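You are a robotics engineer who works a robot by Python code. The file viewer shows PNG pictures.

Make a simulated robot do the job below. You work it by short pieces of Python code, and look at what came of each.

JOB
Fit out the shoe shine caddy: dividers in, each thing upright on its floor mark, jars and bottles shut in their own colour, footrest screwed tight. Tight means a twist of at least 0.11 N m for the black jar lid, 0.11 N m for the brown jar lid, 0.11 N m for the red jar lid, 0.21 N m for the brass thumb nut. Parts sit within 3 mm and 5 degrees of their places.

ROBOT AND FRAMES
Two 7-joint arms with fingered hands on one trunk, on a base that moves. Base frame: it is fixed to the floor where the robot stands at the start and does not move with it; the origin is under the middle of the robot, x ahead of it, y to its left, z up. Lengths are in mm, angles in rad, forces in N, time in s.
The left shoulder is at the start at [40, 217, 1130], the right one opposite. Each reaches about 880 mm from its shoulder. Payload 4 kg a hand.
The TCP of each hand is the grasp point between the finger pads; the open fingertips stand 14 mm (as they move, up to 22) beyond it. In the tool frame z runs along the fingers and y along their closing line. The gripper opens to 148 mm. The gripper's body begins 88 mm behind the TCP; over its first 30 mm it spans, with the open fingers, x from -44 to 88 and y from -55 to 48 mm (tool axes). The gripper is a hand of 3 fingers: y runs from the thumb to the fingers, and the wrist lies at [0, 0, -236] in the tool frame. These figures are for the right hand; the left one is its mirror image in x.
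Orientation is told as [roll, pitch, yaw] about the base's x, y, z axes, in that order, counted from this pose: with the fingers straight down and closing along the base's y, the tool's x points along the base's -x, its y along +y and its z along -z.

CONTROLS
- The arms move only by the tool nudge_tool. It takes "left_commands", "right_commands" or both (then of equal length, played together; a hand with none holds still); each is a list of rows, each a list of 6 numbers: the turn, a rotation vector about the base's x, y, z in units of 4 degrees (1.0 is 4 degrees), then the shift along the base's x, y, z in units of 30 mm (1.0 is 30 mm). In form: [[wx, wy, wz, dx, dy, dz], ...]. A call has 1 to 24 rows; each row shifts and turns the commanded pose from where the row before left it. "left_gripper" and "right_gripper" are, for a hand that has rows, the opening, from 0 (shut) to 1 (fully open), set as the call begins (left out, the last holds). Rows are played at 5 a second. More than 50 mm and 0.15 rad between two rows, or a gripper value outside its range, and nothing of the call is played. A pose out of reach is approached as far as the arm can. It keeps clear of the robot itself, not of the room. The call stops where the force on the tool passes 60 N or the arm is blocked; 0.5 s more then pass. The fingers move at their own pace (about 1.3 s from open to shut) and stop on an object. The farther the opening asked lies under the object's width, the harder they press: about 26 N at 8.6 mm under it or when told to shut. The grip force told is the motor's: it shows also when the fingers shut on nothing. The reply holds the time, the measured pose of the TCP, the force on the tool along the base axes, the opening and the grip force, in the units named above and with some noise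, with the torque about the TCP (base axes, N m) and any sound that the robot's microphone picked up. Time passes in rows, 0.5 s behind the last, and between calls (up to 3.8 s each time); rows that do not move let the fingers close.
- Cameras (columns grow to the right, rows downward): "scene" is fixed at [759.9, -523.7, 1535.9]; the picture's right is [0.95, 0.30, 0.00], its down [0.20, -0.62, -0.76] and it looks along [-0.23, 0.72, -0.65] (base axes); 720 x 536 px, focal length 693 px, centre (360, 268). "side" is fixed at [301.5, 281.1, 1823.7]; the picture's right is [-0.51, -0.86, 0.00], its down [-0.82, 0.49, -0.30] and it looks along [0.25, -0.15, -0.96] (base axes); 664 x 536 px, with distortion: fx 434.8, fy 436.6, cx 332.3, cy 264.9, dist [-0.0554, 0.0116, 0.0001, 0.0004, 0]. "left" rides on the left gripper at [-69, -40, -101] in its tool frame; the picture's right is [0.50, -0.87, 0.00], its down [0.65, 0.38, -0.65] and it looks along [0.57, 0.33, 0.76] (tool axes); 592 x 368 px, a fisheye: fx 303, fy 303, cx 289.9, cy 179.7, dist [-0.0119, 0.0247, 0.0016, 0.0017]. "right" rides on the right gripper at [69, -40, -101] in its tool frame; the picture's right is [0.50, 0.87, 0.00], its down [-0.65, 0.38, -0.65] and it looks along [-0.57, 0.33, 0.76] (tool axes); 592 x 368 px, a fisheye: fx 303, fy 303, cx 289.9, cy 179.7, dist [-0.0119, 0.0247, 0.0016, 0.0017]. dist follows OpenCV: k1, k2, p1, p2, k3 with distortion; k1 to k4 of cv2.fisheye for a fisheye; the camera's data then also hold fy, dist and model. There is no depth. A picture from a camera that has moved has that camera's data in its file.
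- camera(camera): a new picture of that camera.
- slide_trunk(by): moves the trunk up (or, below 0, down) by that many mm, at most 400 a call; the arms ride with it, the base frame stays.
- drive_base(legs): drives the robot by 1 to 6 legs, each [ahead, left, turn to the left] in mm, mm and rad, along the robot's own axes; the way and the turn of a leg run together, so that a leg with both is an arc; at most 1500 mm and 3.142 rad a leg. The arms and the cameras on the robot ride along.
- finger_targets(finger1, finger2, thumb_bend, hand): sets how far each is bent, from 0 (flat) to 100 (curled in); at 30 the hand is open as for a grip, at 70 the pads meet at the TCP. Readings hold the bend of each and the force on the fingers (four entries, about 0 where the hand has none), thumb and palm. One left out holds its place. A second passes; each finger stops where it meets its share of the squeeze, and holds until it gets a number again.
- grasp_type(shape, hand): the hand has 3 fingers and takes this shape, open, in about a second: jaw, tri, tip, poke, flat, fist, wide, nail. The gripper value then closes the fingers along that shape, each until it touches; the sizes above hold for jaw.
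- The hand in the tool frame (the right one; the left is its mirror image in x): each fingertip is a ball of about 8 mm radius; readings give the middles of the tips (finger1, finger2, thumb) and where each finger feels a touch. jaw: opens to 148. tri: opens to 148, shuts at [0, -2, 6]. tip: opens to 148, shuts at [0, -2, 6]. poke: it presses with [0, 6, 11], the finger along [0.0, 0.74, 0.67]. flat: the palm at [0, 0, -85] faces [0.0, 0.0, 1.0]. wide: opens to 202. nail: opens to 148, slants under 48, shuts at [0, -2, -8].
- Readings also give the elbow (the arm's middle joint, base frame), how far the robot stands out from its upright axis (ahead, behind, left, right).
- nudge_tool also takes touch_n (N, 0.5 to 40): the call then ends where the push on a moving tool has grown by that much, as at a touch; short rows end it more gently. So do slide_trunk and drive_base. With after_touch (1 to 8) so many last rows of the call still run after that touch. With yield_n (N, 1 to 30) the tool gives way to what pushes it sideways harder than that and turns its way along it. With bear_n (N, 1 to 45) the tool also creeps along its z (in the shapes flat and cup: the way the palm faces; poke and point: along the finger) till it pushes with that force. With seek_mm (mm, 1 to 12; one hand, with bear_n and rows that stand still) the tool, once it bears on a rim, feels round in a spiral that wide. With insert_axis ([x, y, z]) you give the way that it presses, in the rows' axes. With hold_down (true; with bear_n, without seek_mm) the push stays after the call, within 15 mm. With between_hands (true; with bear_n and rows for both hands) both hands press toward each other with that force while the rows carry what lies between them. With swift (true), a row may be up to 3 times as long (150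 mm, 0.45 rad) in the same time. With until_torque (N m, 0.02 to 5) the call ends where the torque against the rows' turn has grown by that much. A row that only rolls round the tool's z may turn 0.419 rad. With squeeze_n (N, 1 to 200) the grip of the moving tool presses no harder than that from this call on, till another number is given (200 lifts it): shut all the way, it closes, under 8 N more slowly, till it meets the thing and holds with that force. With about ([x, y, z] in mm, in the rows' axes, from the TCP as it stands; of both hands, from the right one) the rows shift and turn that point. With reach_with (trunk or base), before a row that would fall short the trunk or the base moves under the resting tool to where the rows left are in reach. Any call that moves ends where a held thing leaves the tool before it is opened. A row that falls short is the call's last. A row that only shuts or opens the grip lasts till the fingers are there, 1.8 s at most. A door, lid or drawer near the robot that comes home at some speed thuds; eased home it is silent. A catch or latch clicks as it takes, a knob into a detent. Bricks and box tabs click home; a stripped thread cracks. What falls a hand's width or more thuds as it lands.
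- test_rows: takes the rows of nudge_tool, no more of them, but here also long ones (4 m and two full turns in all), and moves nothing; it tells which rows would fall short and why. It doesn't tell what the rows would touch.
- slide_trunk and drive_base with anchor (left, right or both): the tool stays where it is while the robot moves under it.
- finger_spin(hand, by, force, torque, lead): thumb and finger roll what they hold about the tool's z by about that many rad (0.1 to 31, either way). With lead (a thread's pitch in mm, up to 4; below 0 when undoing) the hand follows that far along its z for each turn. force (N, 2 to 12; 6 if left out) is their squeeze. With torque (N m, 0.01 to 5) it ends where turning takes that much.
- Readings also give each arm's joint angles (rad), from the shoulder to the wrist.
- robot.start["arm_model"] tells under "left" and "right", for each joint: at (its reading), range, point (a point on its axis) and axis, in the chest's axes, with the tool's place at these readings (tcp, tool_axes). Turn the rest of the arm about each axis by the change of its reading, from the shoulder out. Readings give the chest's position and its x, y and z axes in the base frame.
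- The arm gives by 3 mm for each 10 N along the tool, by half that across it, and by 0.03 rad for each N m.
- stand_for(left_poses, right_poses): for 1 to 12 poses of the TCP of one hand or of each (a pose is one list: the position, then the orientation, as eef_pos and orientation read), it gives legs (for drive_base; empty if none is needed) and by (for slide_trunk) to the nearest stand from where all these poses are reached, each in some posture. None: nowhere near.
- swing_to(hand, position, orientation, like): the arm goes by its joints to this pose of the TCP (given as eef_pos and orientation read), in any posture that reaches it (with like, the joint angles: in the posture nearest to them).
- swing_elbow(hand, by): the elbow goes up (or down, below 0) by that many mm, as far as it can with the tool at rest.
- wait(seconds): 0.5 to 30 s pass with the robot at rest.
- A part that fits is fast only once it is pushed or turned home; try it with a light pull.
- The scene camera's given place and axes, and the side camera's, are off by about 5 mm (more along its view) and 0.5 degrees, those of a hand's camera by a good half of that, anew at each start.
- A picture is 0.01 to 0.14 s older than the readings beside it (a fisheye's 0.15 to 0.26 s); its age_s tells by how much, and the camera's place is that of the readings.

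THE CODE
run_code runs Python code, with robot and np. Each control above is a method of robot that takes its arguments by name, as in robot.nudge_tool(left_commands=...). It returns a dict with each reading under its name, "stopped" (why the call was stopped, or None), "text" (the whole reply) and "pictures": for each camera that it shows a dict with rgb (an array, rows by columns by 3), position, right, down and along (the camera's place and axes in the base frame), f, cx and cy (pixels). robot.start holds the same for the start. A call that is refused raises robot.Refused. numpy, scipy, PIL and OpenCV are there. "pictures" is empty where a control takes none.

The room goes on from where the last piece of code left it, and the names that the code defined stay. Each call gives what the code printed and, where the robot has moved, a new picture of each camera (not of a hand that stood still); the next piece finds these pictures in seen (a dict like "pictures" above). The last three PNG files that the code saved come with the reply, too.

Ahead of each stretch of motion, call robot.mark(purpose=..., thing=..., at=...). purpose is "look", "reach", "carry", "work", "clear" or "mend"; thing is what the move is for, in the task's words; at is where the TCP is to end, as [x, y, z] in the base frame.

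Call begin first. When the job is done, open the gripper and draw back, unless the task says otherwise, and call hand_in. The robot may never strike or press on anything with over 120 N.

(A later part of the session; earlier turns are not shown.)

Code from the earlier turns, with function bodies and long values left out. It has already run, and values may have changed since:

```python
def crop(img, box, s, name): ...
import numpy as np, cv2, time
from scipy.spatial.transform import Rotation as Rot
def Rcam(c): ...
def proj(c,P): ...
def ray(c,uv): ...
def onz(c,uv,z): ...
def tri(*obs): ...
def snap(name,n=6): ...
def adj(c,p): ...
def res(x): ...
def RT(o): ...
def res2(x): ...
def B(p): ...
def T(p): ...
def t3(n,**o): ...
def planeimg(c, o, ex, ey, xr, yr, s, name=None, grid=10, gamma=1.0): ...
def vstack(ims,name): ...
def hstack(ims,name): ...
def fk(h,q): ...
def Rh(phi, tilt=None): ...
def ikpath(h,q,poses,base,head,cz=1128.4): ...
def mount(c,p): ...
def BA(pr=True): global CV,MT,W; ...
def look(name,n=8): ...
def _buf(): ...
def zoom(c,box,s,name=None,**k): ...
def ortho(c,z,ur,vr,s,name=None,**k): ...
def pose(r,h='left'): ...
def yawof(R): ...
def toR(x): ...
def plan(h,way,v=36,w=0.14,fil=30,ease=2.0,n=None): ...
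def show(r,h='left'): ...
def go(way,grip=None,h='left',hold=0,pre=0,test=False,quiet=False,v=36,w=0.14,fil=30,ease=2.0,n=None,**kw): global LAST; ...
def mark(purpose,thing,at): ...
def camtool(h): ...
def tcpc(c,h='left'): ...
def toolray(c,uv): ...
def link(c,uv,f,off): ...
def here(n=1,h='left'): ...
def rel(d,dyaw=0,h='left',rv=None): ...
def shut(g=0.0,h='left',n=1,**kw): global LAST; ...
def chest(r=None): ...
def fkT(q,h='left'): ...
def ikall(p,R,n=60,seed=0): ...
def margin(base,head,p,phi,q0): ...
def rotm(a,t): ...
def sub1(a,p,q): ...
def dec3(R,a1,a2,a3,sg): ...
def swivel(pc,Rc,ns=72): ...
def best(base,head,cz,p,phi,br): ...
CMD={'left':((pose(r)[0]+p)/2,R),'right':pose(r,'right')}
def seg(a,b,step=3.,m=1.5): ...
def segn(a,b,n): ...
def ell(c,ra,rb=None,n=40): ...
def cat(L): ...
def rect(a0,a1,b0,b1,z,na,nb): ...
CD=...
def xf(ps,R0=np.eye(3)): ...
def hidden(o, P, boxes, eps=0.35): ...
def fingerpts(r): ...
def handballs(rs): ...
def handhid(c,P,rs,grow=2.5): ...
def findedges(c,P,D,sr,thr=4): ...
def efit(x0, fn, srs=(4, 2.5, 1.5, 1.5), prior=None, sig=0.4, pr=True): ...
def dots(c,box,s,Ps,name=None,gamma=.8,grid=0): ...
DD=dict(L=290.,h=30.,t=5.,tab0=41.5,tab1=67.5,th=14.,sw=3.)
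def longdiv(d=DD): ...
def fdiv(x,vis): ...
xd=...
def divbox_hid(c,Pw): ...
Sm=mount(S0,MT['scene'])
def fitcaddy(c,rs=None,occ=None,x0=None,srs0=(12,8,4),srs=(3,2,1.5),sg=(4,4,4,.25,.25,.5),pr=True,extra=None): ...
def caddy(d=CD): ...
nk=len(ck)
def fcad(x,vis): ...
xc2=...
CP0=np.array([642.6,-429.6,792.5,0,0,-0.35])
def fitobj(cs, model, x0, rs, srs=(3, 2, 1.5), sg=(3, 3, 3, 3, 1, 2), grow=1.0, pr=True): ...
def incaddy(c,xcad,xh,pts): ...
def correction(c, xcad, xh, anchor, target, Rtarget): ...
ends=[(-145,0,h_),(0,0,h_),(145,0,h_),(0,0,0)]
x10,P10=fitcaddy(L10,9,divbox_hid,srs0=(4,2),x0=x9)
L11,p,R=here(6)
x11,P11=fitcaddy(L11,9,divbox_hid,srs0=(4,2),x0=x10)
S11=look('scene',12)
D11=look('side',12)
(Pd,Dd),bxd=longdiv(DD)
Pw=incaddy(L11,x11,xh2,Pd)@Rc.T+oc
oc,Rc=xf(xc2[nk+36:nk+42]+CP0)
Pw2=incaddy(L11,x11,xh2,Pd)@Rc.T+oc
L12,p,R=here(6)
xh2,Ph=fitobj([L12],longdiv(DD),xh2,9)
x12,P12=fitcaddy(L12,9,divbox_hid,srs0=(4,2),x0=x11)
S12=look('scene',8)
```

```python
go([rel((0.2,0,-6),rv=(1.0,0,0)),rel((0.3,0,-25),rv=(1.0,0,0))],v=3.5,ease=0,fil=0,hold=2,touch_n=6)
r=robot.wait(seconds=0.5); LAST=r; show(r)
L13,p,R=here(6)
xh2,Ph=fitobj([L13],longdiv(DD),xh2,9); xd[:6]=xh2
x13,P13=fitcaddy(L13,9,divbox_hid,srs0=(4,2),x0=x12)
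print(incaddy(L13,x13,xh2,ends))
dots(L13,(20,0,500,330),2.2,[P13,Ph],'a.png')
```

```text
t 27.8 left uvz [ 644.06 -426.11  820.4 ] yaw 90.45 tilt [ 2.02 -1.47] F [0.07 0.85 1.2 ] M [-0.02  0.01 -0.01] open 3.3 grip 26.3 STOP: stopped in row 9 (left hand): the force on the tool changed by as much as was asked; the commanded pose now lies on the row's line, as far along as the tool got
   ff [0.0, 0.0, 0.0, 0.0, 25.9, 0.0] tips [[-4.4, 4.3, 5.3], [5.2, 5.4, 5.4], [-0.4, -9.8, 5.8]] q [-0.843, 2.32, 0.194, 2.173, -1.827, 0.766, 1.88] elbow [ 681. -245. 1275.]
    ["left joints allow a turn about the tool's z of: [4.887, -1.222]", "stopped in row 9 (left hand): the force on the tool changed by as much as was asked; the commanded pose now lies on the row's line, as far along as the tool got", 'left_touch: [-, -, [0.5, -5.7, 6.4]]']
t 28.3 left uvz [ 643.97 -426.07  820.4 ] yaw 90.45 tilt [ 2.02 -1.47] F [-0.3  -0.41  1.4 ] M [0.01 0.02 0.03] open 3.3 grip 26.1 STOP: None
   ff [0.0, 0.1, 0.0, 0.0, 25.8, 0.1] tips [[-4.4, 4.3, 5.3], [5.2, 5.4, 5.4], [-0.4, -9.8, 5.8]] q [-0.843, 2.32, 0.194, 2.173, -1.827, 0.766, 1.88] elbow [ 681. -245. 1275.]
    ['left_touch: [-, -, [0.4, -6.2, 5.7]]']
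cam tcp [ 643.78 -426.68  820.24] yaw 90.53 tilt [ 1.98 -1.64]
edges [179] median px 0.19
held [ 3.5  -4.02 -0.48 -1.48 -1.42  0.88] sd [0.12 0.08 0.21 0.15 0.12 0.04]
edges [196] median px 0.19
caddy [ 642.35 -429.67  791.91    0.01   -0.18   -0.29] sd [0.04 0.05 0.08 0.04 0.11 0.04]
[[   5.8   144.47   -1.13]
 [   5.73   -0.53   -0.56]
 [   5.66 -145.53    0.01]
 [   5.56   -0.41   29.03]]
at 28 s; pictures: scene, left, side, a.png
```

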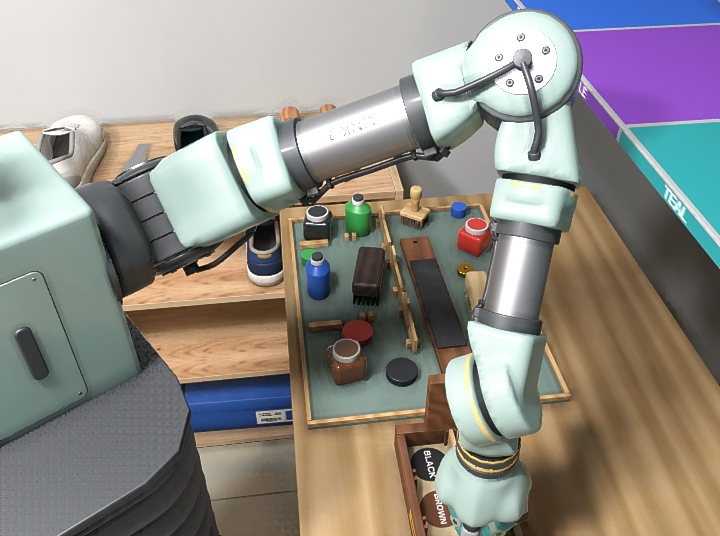

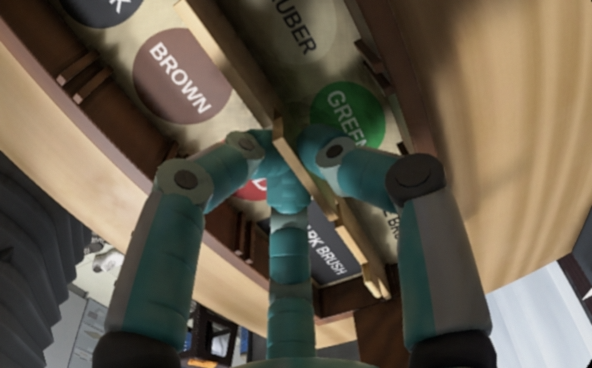

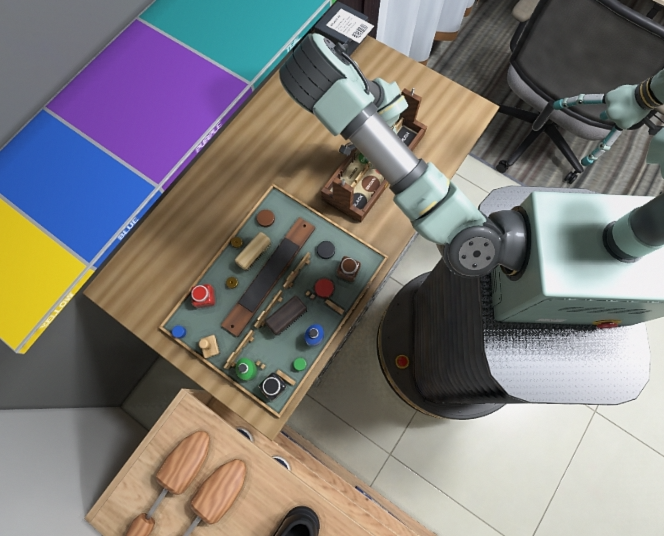

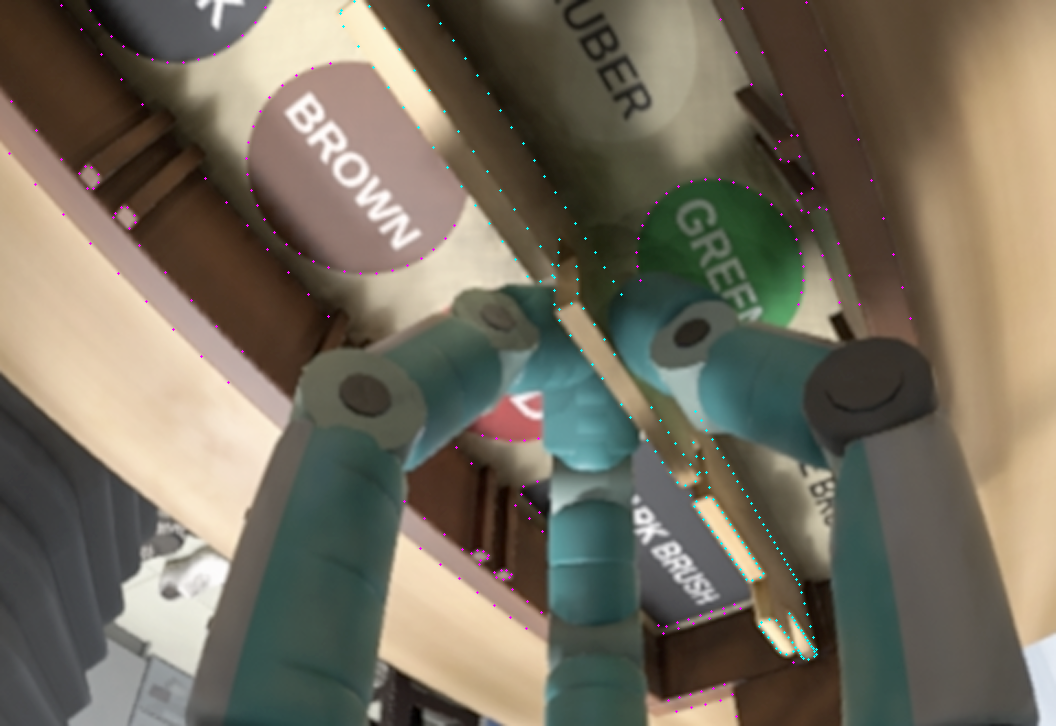

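```python
def testpath(way,h='left',**k):
    rows,_=plan(h,way,v=120,w=0.45,fil=0,ease=0); t=robot.test_rows(**{h+'_commands':rows[:24]})['text'].split('\n')[0]; print(len(rows),t)
for pick,place in [(90,180),(-30,60),(-90,0)]:
    for vt,vg in [(-47,-464.5),(67,-403.5),(182,-342.5)]:
        print(pick,vt,end=': ')
        testpath([((640,-425,960),90),((636,-200,960),(90+pick)/2),((636,vt,930),pick),((636,vt,826),pick),((636,vt,900),pick),((630,-250,990),(pick+place)/2),((618,vg,930),place),((618,vg,834),place)])
CMD['left']=(tcpc(L13)[0],tcpc(L13)[1])
```

```text
90 -47: 11 every row is in reach
90 67: 13 left hand would fall short: row 6, 7 (row 6: joint 2, 5 at its end (1 is at the shoulder); short by 10.0 mm and 0.0 rad; another posture of the arm reaches the last pose; with reach_with the robot looks for a place from which the rows are in reach)
90 182: 14 left hand would fall short: row 6, 7, 8, 9 (row 6: joint 2, 5 at its end (1 is at the shoulder); short by 50.0 mm and 0.0 rad; another posture of the arm reaches the last pose; with reach_with the robot looks for a place from which the rows are in reach)
-30 -47: 12 every row is in reach
-30 67: 13 left hand would fall short: row 7, 8 (row 7: joint 2, 5 at its end (1 is at the shoulder); short by 66.0 mm and 0.0 rad; another posture of the arm reaches the last pose; with reach_with the robot looks for a place from which the rows are in reach)
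-30 182: 15 left hand would fall short: row 7, 8, 9 (row 7: joint 2, 5 at its end (1 is at the shoulder); short by 76.0 mm and 0.209 rad; another posture of the arm reaches the last pose; with reach_with the robot looks for a place from which the rows are in reach)
-90 -47: 15 every row is in reach
-90 67: 15 left hand would fall short: row 8, 9 (row 8: joint 2, 7 at its end (1 is at the shoulder); short by 21.0 mm and 0.122 rad; another posture of the arm reaches the last pose; with reach_with the robot looks for a place from which the rows are in reach)
-90 182: 16 left hand would fall short: row 8, 9, 10, 11 (row 8: joint 2, 7 at its end (1 is at the shoulder); short by 97.0 mm and 0.401 rad; another posture of the arm reaches the last pose; with reach_with the robot looks for a place from which the rows are in reach)
at 28 s; pictures: scene, side
```

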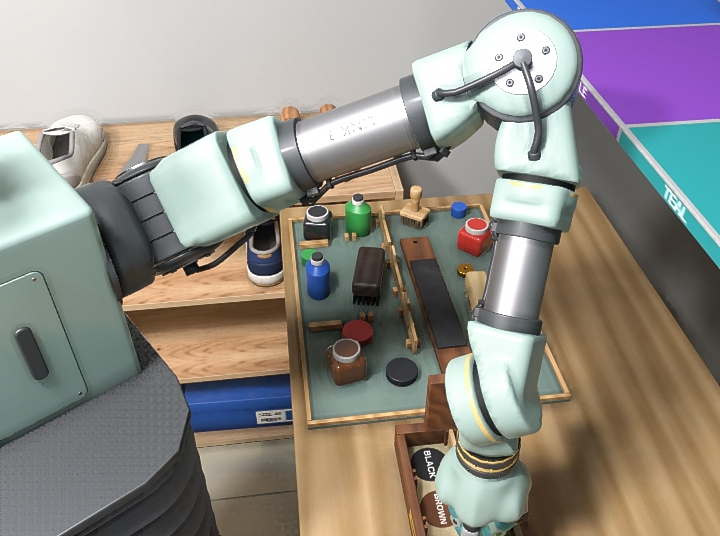

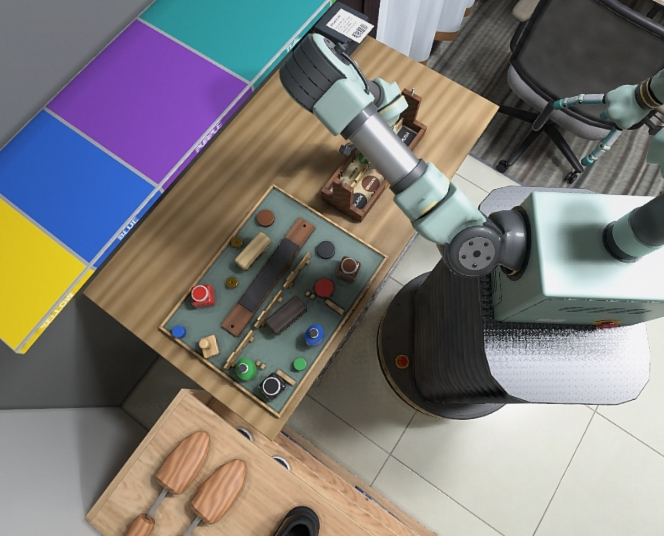

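```python
def here(n=6,h='left'):
    c=look(h,n); p,R=tcpc(c,h); print('cam tcp',p,'yaw %.2f'%yawof(R),'tilt',np.degrees(R[:2,2])); return c,p,R
def sync(h='left'):
    c=look(h,1); p,R=tcpc(c,h); p2,R2=pose(LAST,h); CMD[h]=((p+p2)/2,Rot.from_matrix(np.array([R,R2])).mean().as_matrix())
sync()
mark('clear','long divider',(644,-426,860))
go([rel((0,0,30))],grip=0.11,pre=2,v=15,ease=1,quiet=True)
Lc=look('left',2)
mark('reach','cross divider',(632.5,-47,862))
go([((640,-400,975),90),((634,-190,975),90),((632.5,-47,900),90),((632.5,-47,858),90)],hold=2,fil=25)
L14,p,R=here(6); S14=look('scene',4)
zoom(L14,(100,0,500,300),3,'a.png')
zoom(S14,(385,410,545,536),5,'b.png')
```

```text
t 34.7 left uvz [632.74 -46.24 857.4 ] yaw 90.11 tilt [ 0.11 -0.06] F [-0.24  0.66  0.3 ] M [-0.01  0.   -0.02] open 17.5 grip 0.0 STOP: None
   ff [0.0, 0.0, 0.0, 0.1, 0.0, 0.0] tips [[-14.6, 8.3, 5.4], [14.5, 8.6, 6.1], [0.1, -17.0, 6.4]] q [0.766, 2.37, -1.635, 2.286, -1.738, 0.834, 0.668] elbow [ 491.   80. 1300.]
    ["left joints allow a turn about the tool's z of: [3.665, -2.443]"]
cam tcp [632.07 -46.38 857.44] yaw 90.03 tilt [ 0.04 -0.14]
at 35 s; pictures: scene, left, side, a.png, b.png
```

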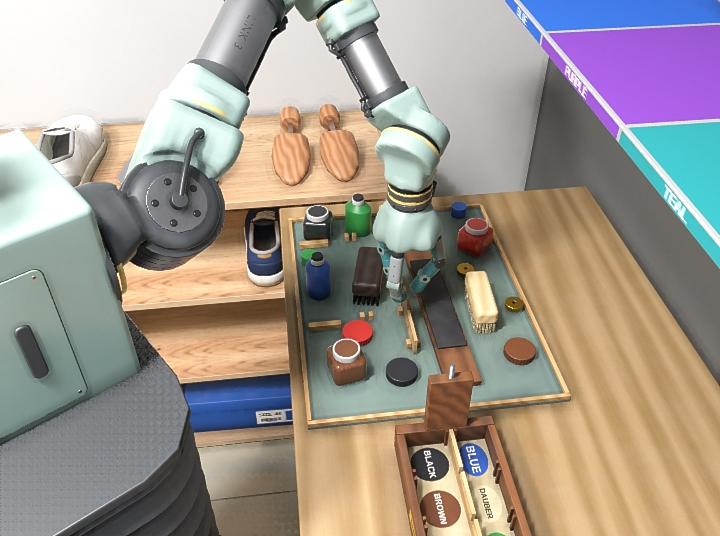

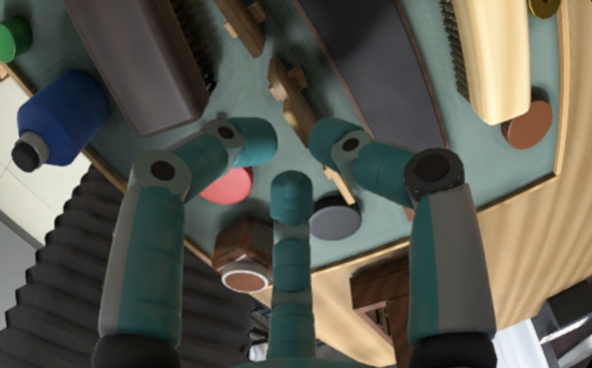

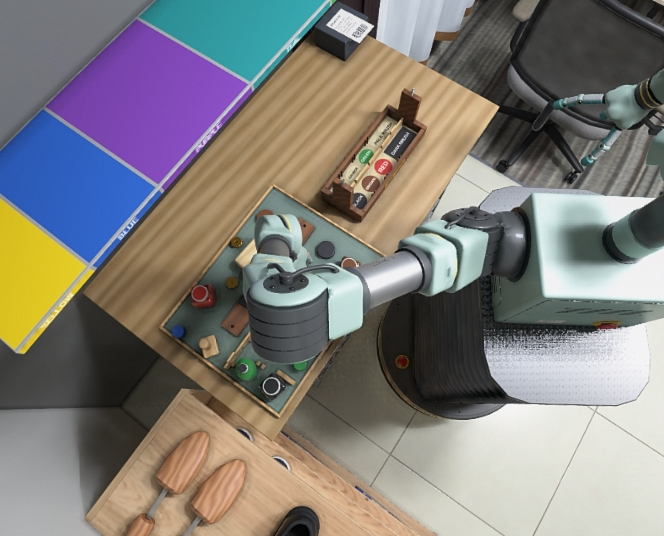

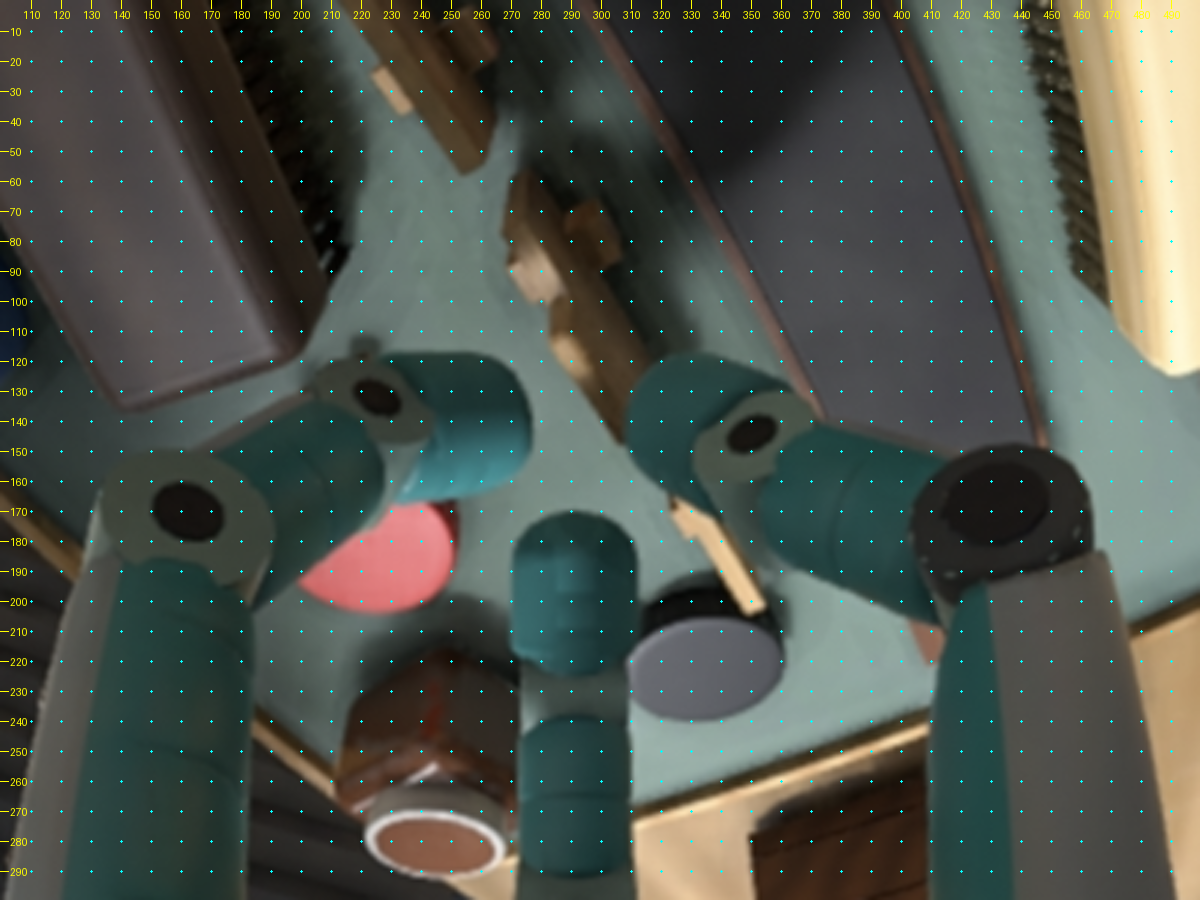

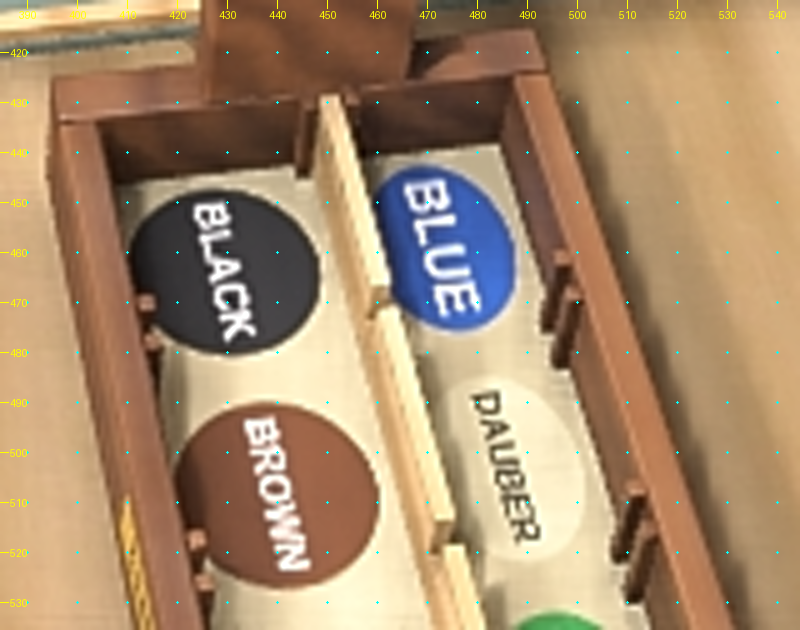

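```python
SD=dict(L=103.8,h=29.6,t=4.85,tab0=15.,tab1=40.3,th=13.5,sl=58.,sw=3.2)
def shortdiv(d=SD):
    # frame: origin on the top edge over the slot; x along the plate (+x = back end, away from the tab), z down
    t=d['t']/2;h=d['h'];x0=-d['sl'];x1=d['L']-d['sl'];a=x0+d['tab0'];b=x0+d['tab1']; E=[]
    E+=rect(x0,a,-t,t,0,5,2)+rect(b,x1,-t,t,0,20,2)+rect(a,b,-t,t,-d['th'],8,2)
    for s in (1,-1):
        E+=[segn((x0,s*t,h),(-d['sw'],s*t,h),18),segn((d['sw'],s*t,h),(x1,s*t,h),14),segn((x0,s*t,0),(x0,s*t,h),8),segn((x1,s*t,0),(x1,s*t,h),8),segn((a,s*t,0),(a,s*t,-d['th']),4),segn((b,s*t,0),(b,s*t,-d['th']),4)]
        E+=[segn((e*d['sw'],s*t,15),(e*d['sw'],s*t,h),4) for e in (1,-1)]
    bx=[((x0,-t,0),(-d['sw'],t,h)),((d['sw'],-t,0),(x1,t,h)),((x0,-t,0),(x1,t,15)),((a,-t,-d['th']),(b,t,h))]
    return cat(E),bx
def fitworld(cs,model,x0,R0,srs=(5,3,2,1.5),sg=(3,3,2,.5,.5,2),pr=True):
    (P,D),bx=model; x0=np.array(x0,float)
    def f(x,vis):
        o,Rd=xf(x,R0); Pw=o+P@Rd.T; out=[]
        for c,rs in cs:
            v=None
            if vis:
                v=~hidden(Rd.T@(T(c['position'])-o),P,bx)
                if rs is not None: v&=~handhid(c,Pw,rs,1.5)
            out.append((c,Pw,D@Rd.T,v))
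        return out
    x,sd=efit(x0,f,srs=srs,prior=lambda x:(x-x0)/np.array(sg),pr=pr); o=f(x,True)
    if pr: print('world',x,'sd',sd)
    return x,[q[1][q[3]] for q in o]
x,Ps=fitworld([(L14,17)],shortdiv(),[637,-78,812,0,0,0],Rh(90))
x_s,Ps2=fitworld([(Sm,None)],shortdiv(),[637,-78,812,0,0,0],Rh(90),srs=(2,1.5))
hstack([dots(L14,(200,20,380,230),4.5,Ps),dots(Sm,(385,280,430,360),10,Ps2)],'a.png')
p,R=tcpc(L14); o,Rd=xf(x,Rh(90)); print('tab top centre in tool',(o+Rd@np.array([-30.3,0,-13.5])-p)@R)
```

```text
edges [84] median px 0.22
world [636.42 -75.87 812.56  -0.     0.27  -0.07] sd [0.16 0.3  0.57 0.31 0.23 0.12]
edges [138] median px 0.21
world [637.82 -75.18 812.4   -0.    -1.25  -0.18] sd [0.39 1.63 1.61 0.36 0.28 0.17]
tab top centre in tool [-0.88 -4.42 31.38]
at 35 s; pictures: a.png
```

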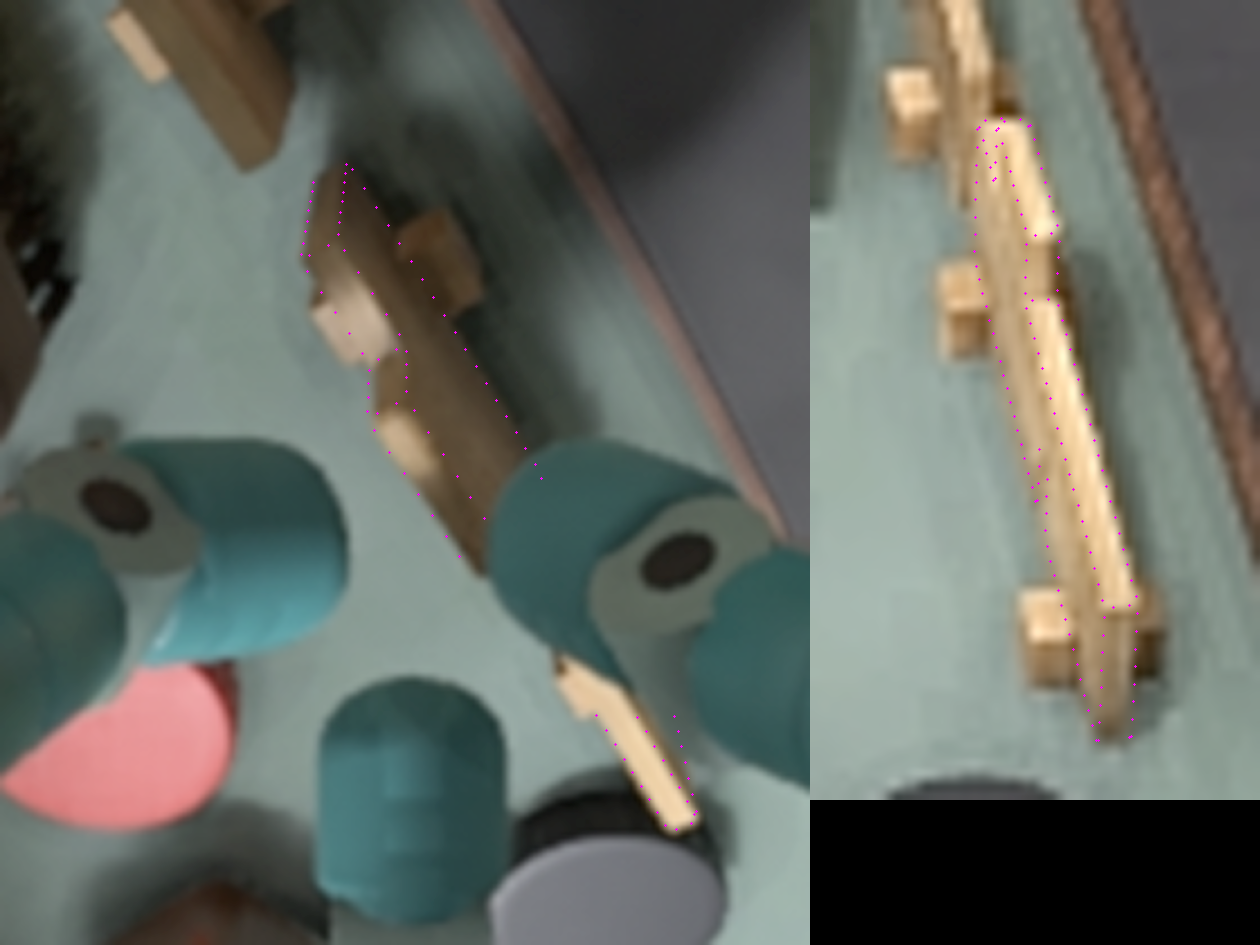

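```python
go([rel((0.4,0.8,-33))],v=14,ease=1,hold=1,quiet=True)
r=shut(0.0)
mark('carry','cross divider',(618,-464,870))
go([rel((0,0,30))],v=12,ease=1,hold=2)
L15,p,R=here(6)
xs,Ph=fitobj([L15],shortdiv(),[30.3,-4,12,0,0,0],9,srs=(6,4,2,1.5),sg=(3,2,2,3,3,3))
dots(L15,(200,40,400,280),4,[Ph],'a.png')
```

```text
t 36.8 left uvz [634.67 -44.93 823.7 ] yaw 90.11 tilt [ 0.11 -0.06] F [-0.27  0.13 -0.3 ] M [-0.01  0.04  0.02] open 5.1 grip 25.9 STOP: None
   ff [0.1, 10.3, 0.0, 0.0, 10.1, 0.0] tips [[-6.0, 3.6, 4.7], [6.1, 4.2, 4.9], [0.3, -12.5, 6.4]] q [0.789, 2.293, -1.724, 2.26, -1.838, 0.775, 0.768] elbow [ 512.   78. 1280.]
    ["left joints allow a turn about the tool's z of: [5.236, -3.142]", 'left_touch: [-, [3.6, 1.0, 5.6], [-0.6, -7.1, 5.4]]']
t 38.4 left uvz [633.33 -44.97 855.3 ] yaw 90.11 tilt [ 0.11 -0.06] F [ 0.69 -0.65 -0.9 ] M [ 0.01  0.02 -0.02] open 4.9 grip 26.1 STOP: None
   ff [0.0, 0.0, 0.1, 0.0, 25.0, 0.0] tips [[-4.8, 4.9, 5.3], [5.0, 4.1, 5.6], [-0.2, -9.7, 5.6]] q [0.757, 2.367, -1.637, 2.281, -1.735, 0.824, 0.67] elbow [ 496.   78. 1304.]
    ["left joints allow a turn about the tool's z of: [3.665, -2.443]", 'left_touch: [-, -, [-0.3, -5.7, 5.1]]']
cam tcp [632.45 -45.74 855.92] yaw 90.06 tilt [-0.03 -0.08]
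edges [104] median px 0.22
held [30.67 -3.98 12.12 -1.36 -0.46 -0.66] sd [0.25 0.13 0.35 0.17 0.24 0.1 ]
at 38 s; pictures: scene, left, side, a.png
```

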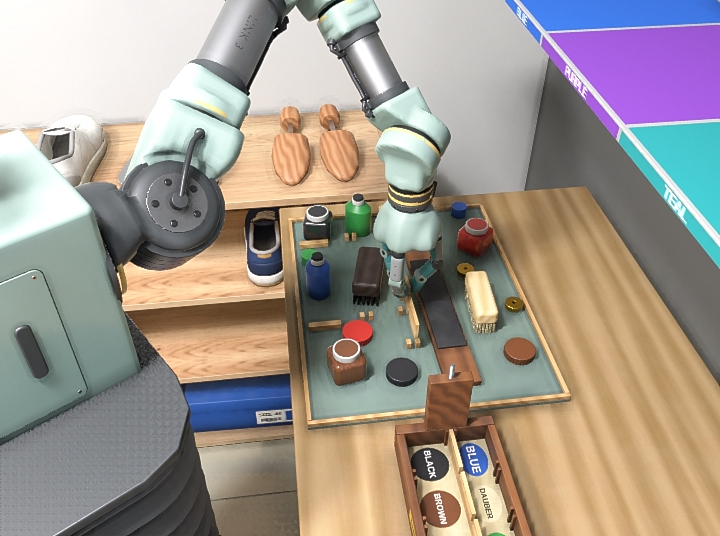

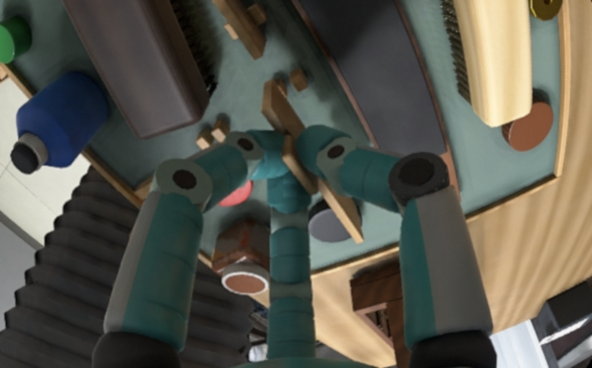

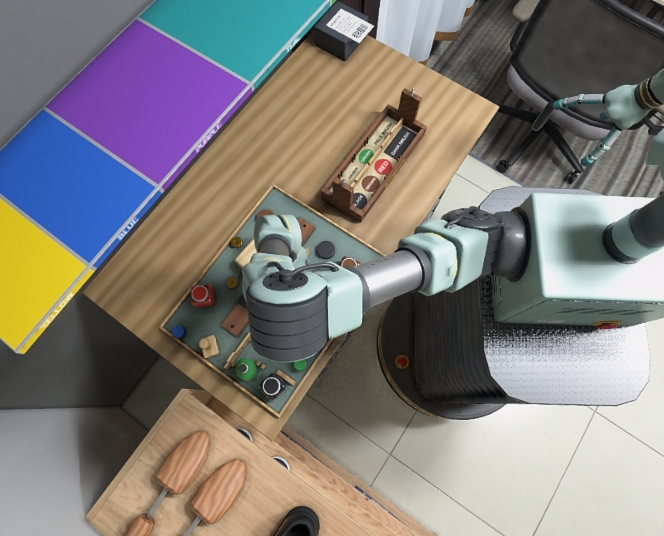

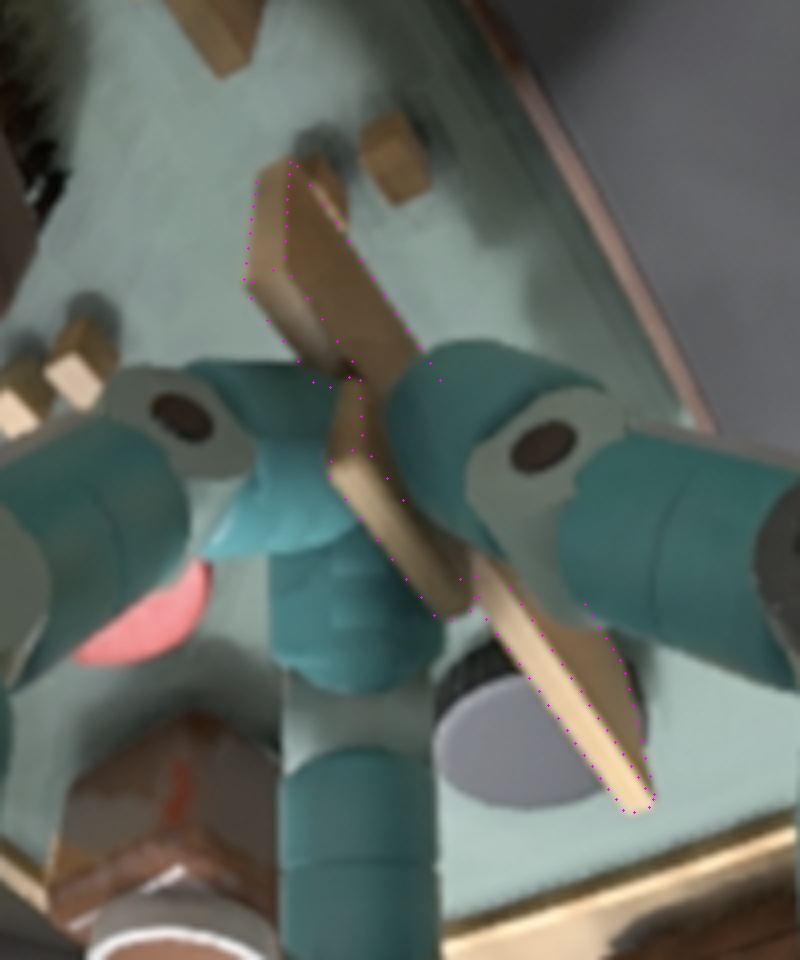

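```python
CP0=np.array([642.5,-429.3,791.8,0,0,-0.3])
def toolpose(xcad,xh,anchor,target,Rtarget):
    o,Rd=xf(xh); oc,Rc=xf(xcad); Rn=Rc@Rtarget@Rd.T
    return oc+Rc@np.array(target,float)-Rn@(o+Rd@np.array(anchor,float)),Rn
gb=CD['gb']-122
pn,Rn=toolpose(CP0,xs,(0,0,SD['h']),(6,gb,CD['Hr']+5),Rh(180)); print(pn,yawof(Rn))
way=[((632,-110,995),105),((622,-400,995),160),(pn+[0,0,50],Rn),(pn,Rn)]
go(way,test=True,fil=25);
```

```text
[ 617.49 -467.96  867.48] 179.03108676103082
19 rows every row is in reach
left fingertips at the last pose, as now bent (base frame): [[755.0, -170.0, 862.0], [764.0, -165.0, 862.0], [753.0, -154.0, 863.0]]
at 38 s; pictures: scene, side
```

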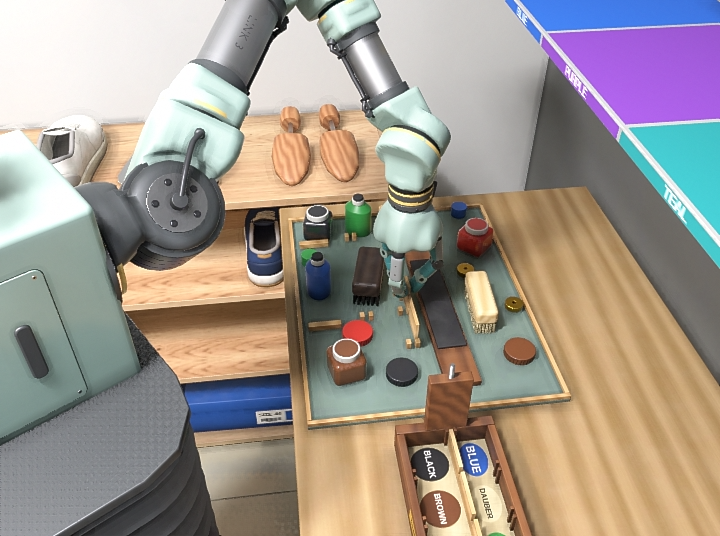

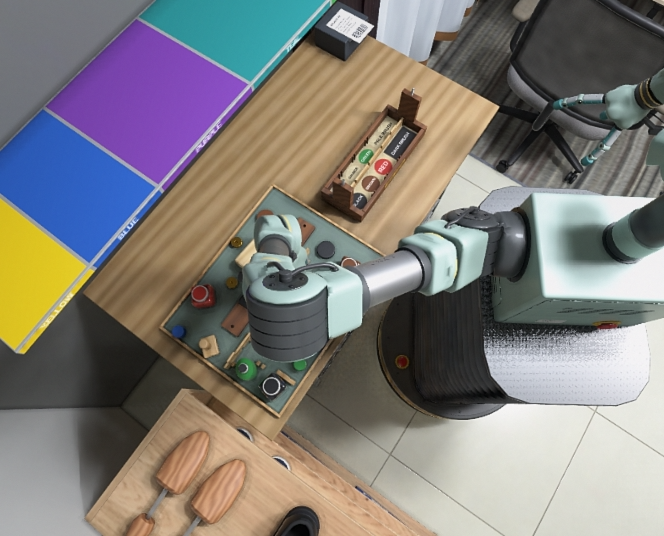

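```python
def mkocc(model,xh):
    def occ(c,Pw):
        o,Rd=xf(xh); p,R=tcpc(c); oo=p+R@o; RR=R@Rd
        return hidden(RR.T@(T(c['position'])-oo),(Pw-oo)@RR,model[1],eps=-1.5)
    return occ
EX=[((2.5,-146,-1),(9.5,146,30)),((2.5,-106,0),(9.5,-78,44))]
go(way,fil=25,hold=3)
L16,p,R=here(8)
xs,Ph=fitobj([L15,L16],shortdiv(),xs,9,srs=(3,2,1.5),sg=(2,2,2,2,2,2))
x16,P16=fitcaddy(L16,9,mkocc(shortdiv(),xs),srs0=(8,4,2),extra=EX)
se=[(-SD['sl'],0,SD['h']),(0,0,SD['h']),(SD['L']-SD['sl'],0,SD['h']),(0,0,0)]
print(incaddy(L16,x16,xs,se),gb)
dots(L16,(60,0,520,300),3,[P16,Ph],'a.png')
```

```text
t 44.4 left uvz [ 617.46 -467.78  865.8 ] yaw 178.98 tilt [0.37 1.6 ] F [-1.5  -0.62 -0.8 ] M [-0.   -0.01  0.02] open 5.4 grip 25.5 STOP: None
   ff [0.0, 0.1, 0.0, 0.1, 24.6, 0.1] tips [[-5.3, 4.7, 4.0], [5.0, 4.1, 5.6], [-0.2, -9.7, 5.6]] q [1.079, 1.033, -1.019, 2.121, -2.56, 2.3, 2.724] elbow [ 701. -213. 1044.]
    ["left joints allow a turn about the tool's z of: [6.109, -0.524]", 'left_touch: [-, -, [0.5, -5.8, 5.2]]']
cam tcp [ 617.92 -468.06  865.1 ] yaw 178.79 tilt [0.38 1.49]
edges [102, 110] median px 0.30
held [30.51 -4.11 11.93 -1.02 -0.57 -0.8 ] sd [0.18 0.09 0.24 0.11 0.14 0.07]
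edges [289] median px 0.15
caddy [ 640.53 -428.97  792.11    0.19   -0.02   -0.46] sd [0.07 0.04 0.1  0.04 0.07 0.03]
[[-49.76 -34.96  32.1 ]
 [  8.24 -34.9   31.87]
 [ 54.04 -34.85  31.68]
 [  8.36 -35.05  61.46]] -34.88295445251195
at 44 s; pictures: scene, left, side, a.png
```

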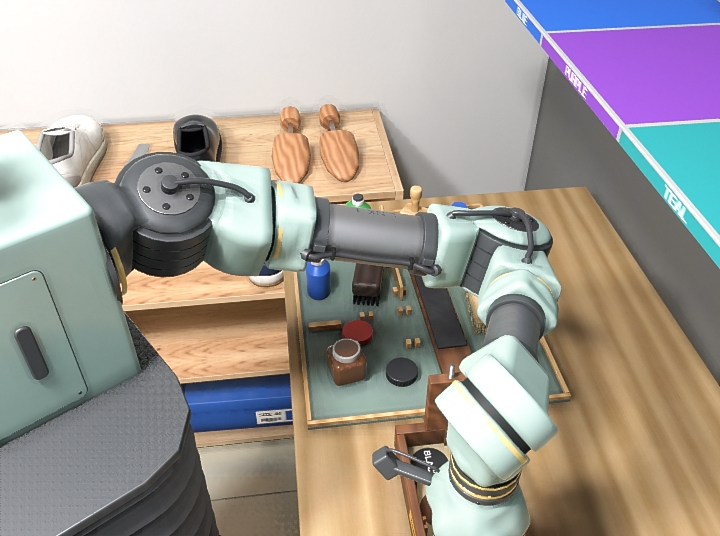

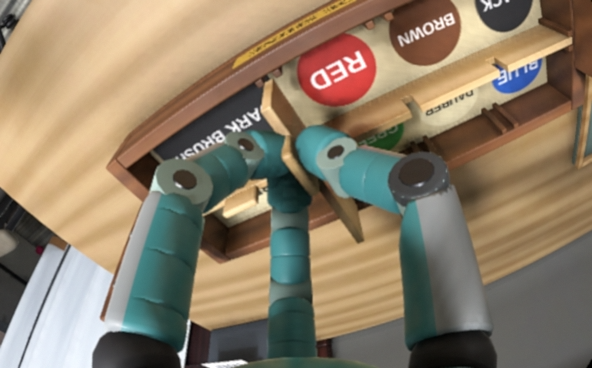

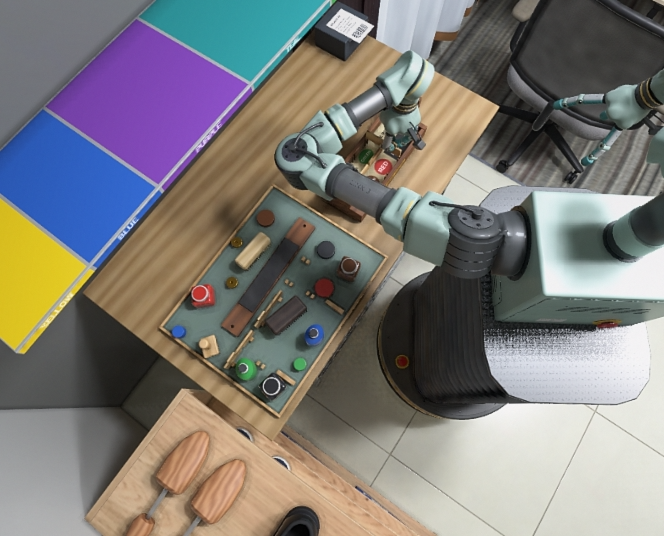

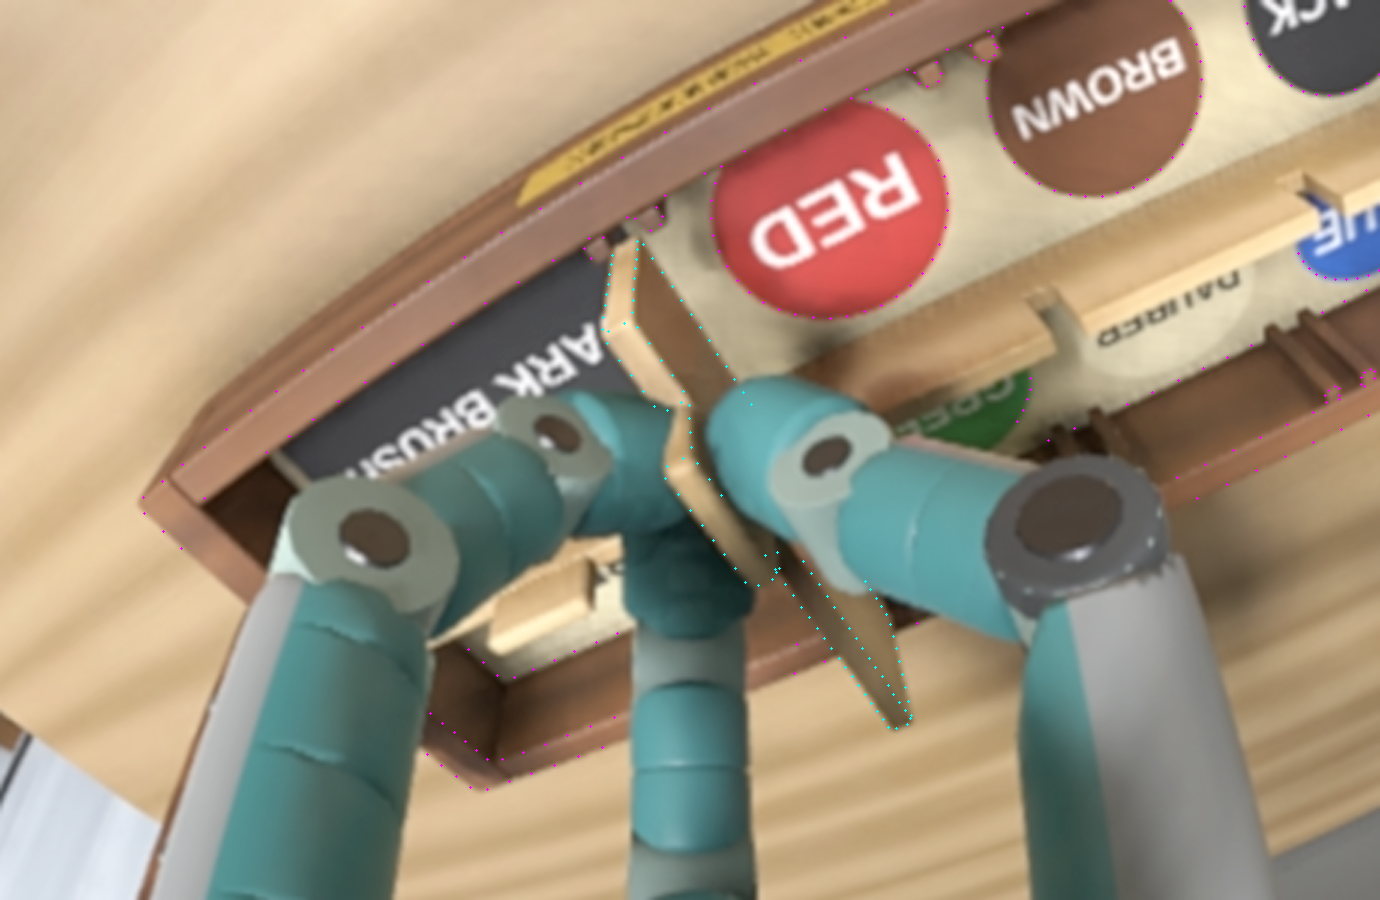

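```python
def meas_short(xcad):
    global xs
    c,p,R=here(6)
    xs,Ph=fitobj([c],shortdiv(),xs,9,srs=(3,2,1.5),sg=(.7,.5,.5,.7,1.,1.),pr=False)
    x,Pc=fitcaddy(c,9,mkocc(shortdiv(),xs),srs0=(6,3),x0=xcad,extra=EX,pr=False)
    e=incaddy(c,x,xs,se); print('held',xs,'caddy',x); print(e,'centre a %.2f'%((e[0,0]+e[2,0])/2),'groove',round(gb,2)); return c,x,Pc,Ph,e
mark('work','cross divider',(615.5,-468,833))
go([rel((-2.1,0,-0.5))],hold=2,quiet=True)
L17,x17,Pc,Ph,e=meas_short(x16)
```

```text
cam tcp [ 616.07 -467.71  865.57] yaw 178.85 tilt [0.4  1.45]
held [30.5  -4.2  12.07 -0.74 -0.77 -0.94] caddy [ 640.02 -428.45  791.82    0.13   -0.05   -0.39]
[[-51.21 -35.07  32.9 ]
 [  6.79 -34.87  32.46]
 [ 52.58 -34.72  32.12]
 [  7.01 -35.18  62.06]] centre a 0.69 groove -34.88
at 45 s; pictures: scene, side
```

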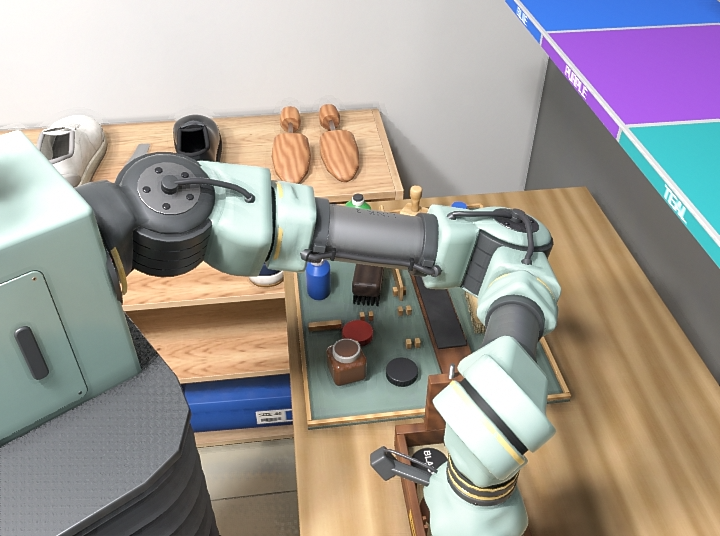

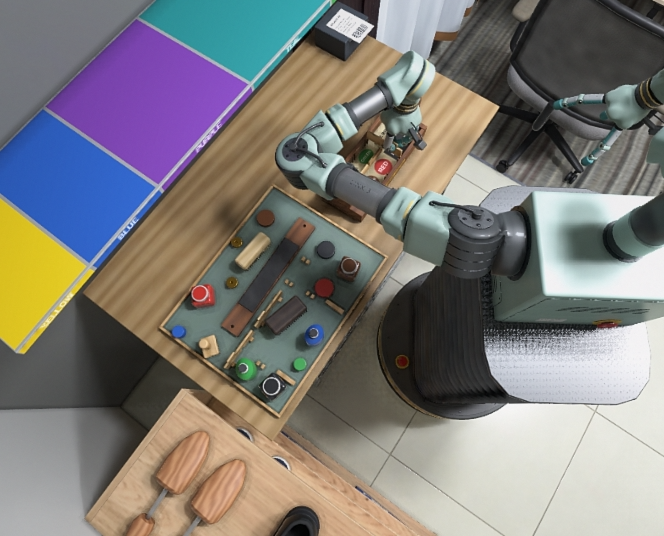

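```python
go([rel((-0.6,0,-1.5)),rel((-0.7,0,-36))],v=3.5,ease=0,fil=0,touch_n=4)
r=robot.wait(seconds=0.5); LAST=r; show(r)
L18,x18,Pc,Ph,e=meas_short(x17)
dots(L18,(160,0,460,300),3,[Pc,Ph],'a.png')
```

```text
t 46.4 left uvz [ 615.49 -467.74  860.5 ] yaw 178.98 tilt [0.37 1.6 ] F [0.66 0.24 0.9 ] M [ 0.   -0.01 -0.01] open 5.5 grip 26.4 STOP: stopped in row 4 (left hand): the force on the tool changed by as much as was asked; the commanded pose now lies on the row's line, as far along as the tool got
   ff [0.1, 0.0, 0.1, 0.1, 25.6, 0.0] tips [[-5.3, 4.7, 4.0], [5.0, 4.1, 5.6], [-0.2, -9.7, 5.6]] q [1.066, 1.028, -1.019, 2.124, -2.567, 2.292, 2.733] elbow [ 701. -214. 1042.]
    ["left joints allow a turn about the tool's z of: [6.109, -0.524]", "stopped in row 4 (left hand): the force on the tool changed by as much as was asked; the commanded pose now lies on the row's line, as far along as the tool got", 'left_touch: [-, -, [0.0, -6.4, 5.3]]']
t 46.9 left uvz [ 615.62 -467.47  860.4 ] yaw 178.81 tilt [0.43 1.31] F [1.01 0.74 0.2 ] M [-0.   -0.01 -0.01] open 5.5 grip 26.4 STOP: None
   ff [0.0, 0.1, 0.0, 0.0, 25.4, 0.0] tips [[-5.3, 4.7, 4.0], [5.0, 4.1, 5.6], [-0.2, -9.7, 5.6]] q [1.066, 1.03, -1.019, 2.124, -2.567, 2.29, 2.733] elbow [ 703. -214. 1043.]
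    ['left_touch: [-, -, [-0.1, -6.4, 6.2]]']
cam tcp [ 616.15 -468.9   860.45] yaw 178.74 tilt [0.4  1.46]
held [30.7  -4.22 12.24 -0.66 -0.93 -1.13] caddy [ 640.59 -429.79  792.02    0.18   -0.02   -0.45]
[[-51.56 -35.04  27.58]
 [  6.43 -34.7   27.01]
 [ 52.23 -34.43  26.56]
 [  6.73 -35.02  56.61]] centre a 0.33 groove -34.88
at 47 s; pictures: scene, left, side, a.png
```

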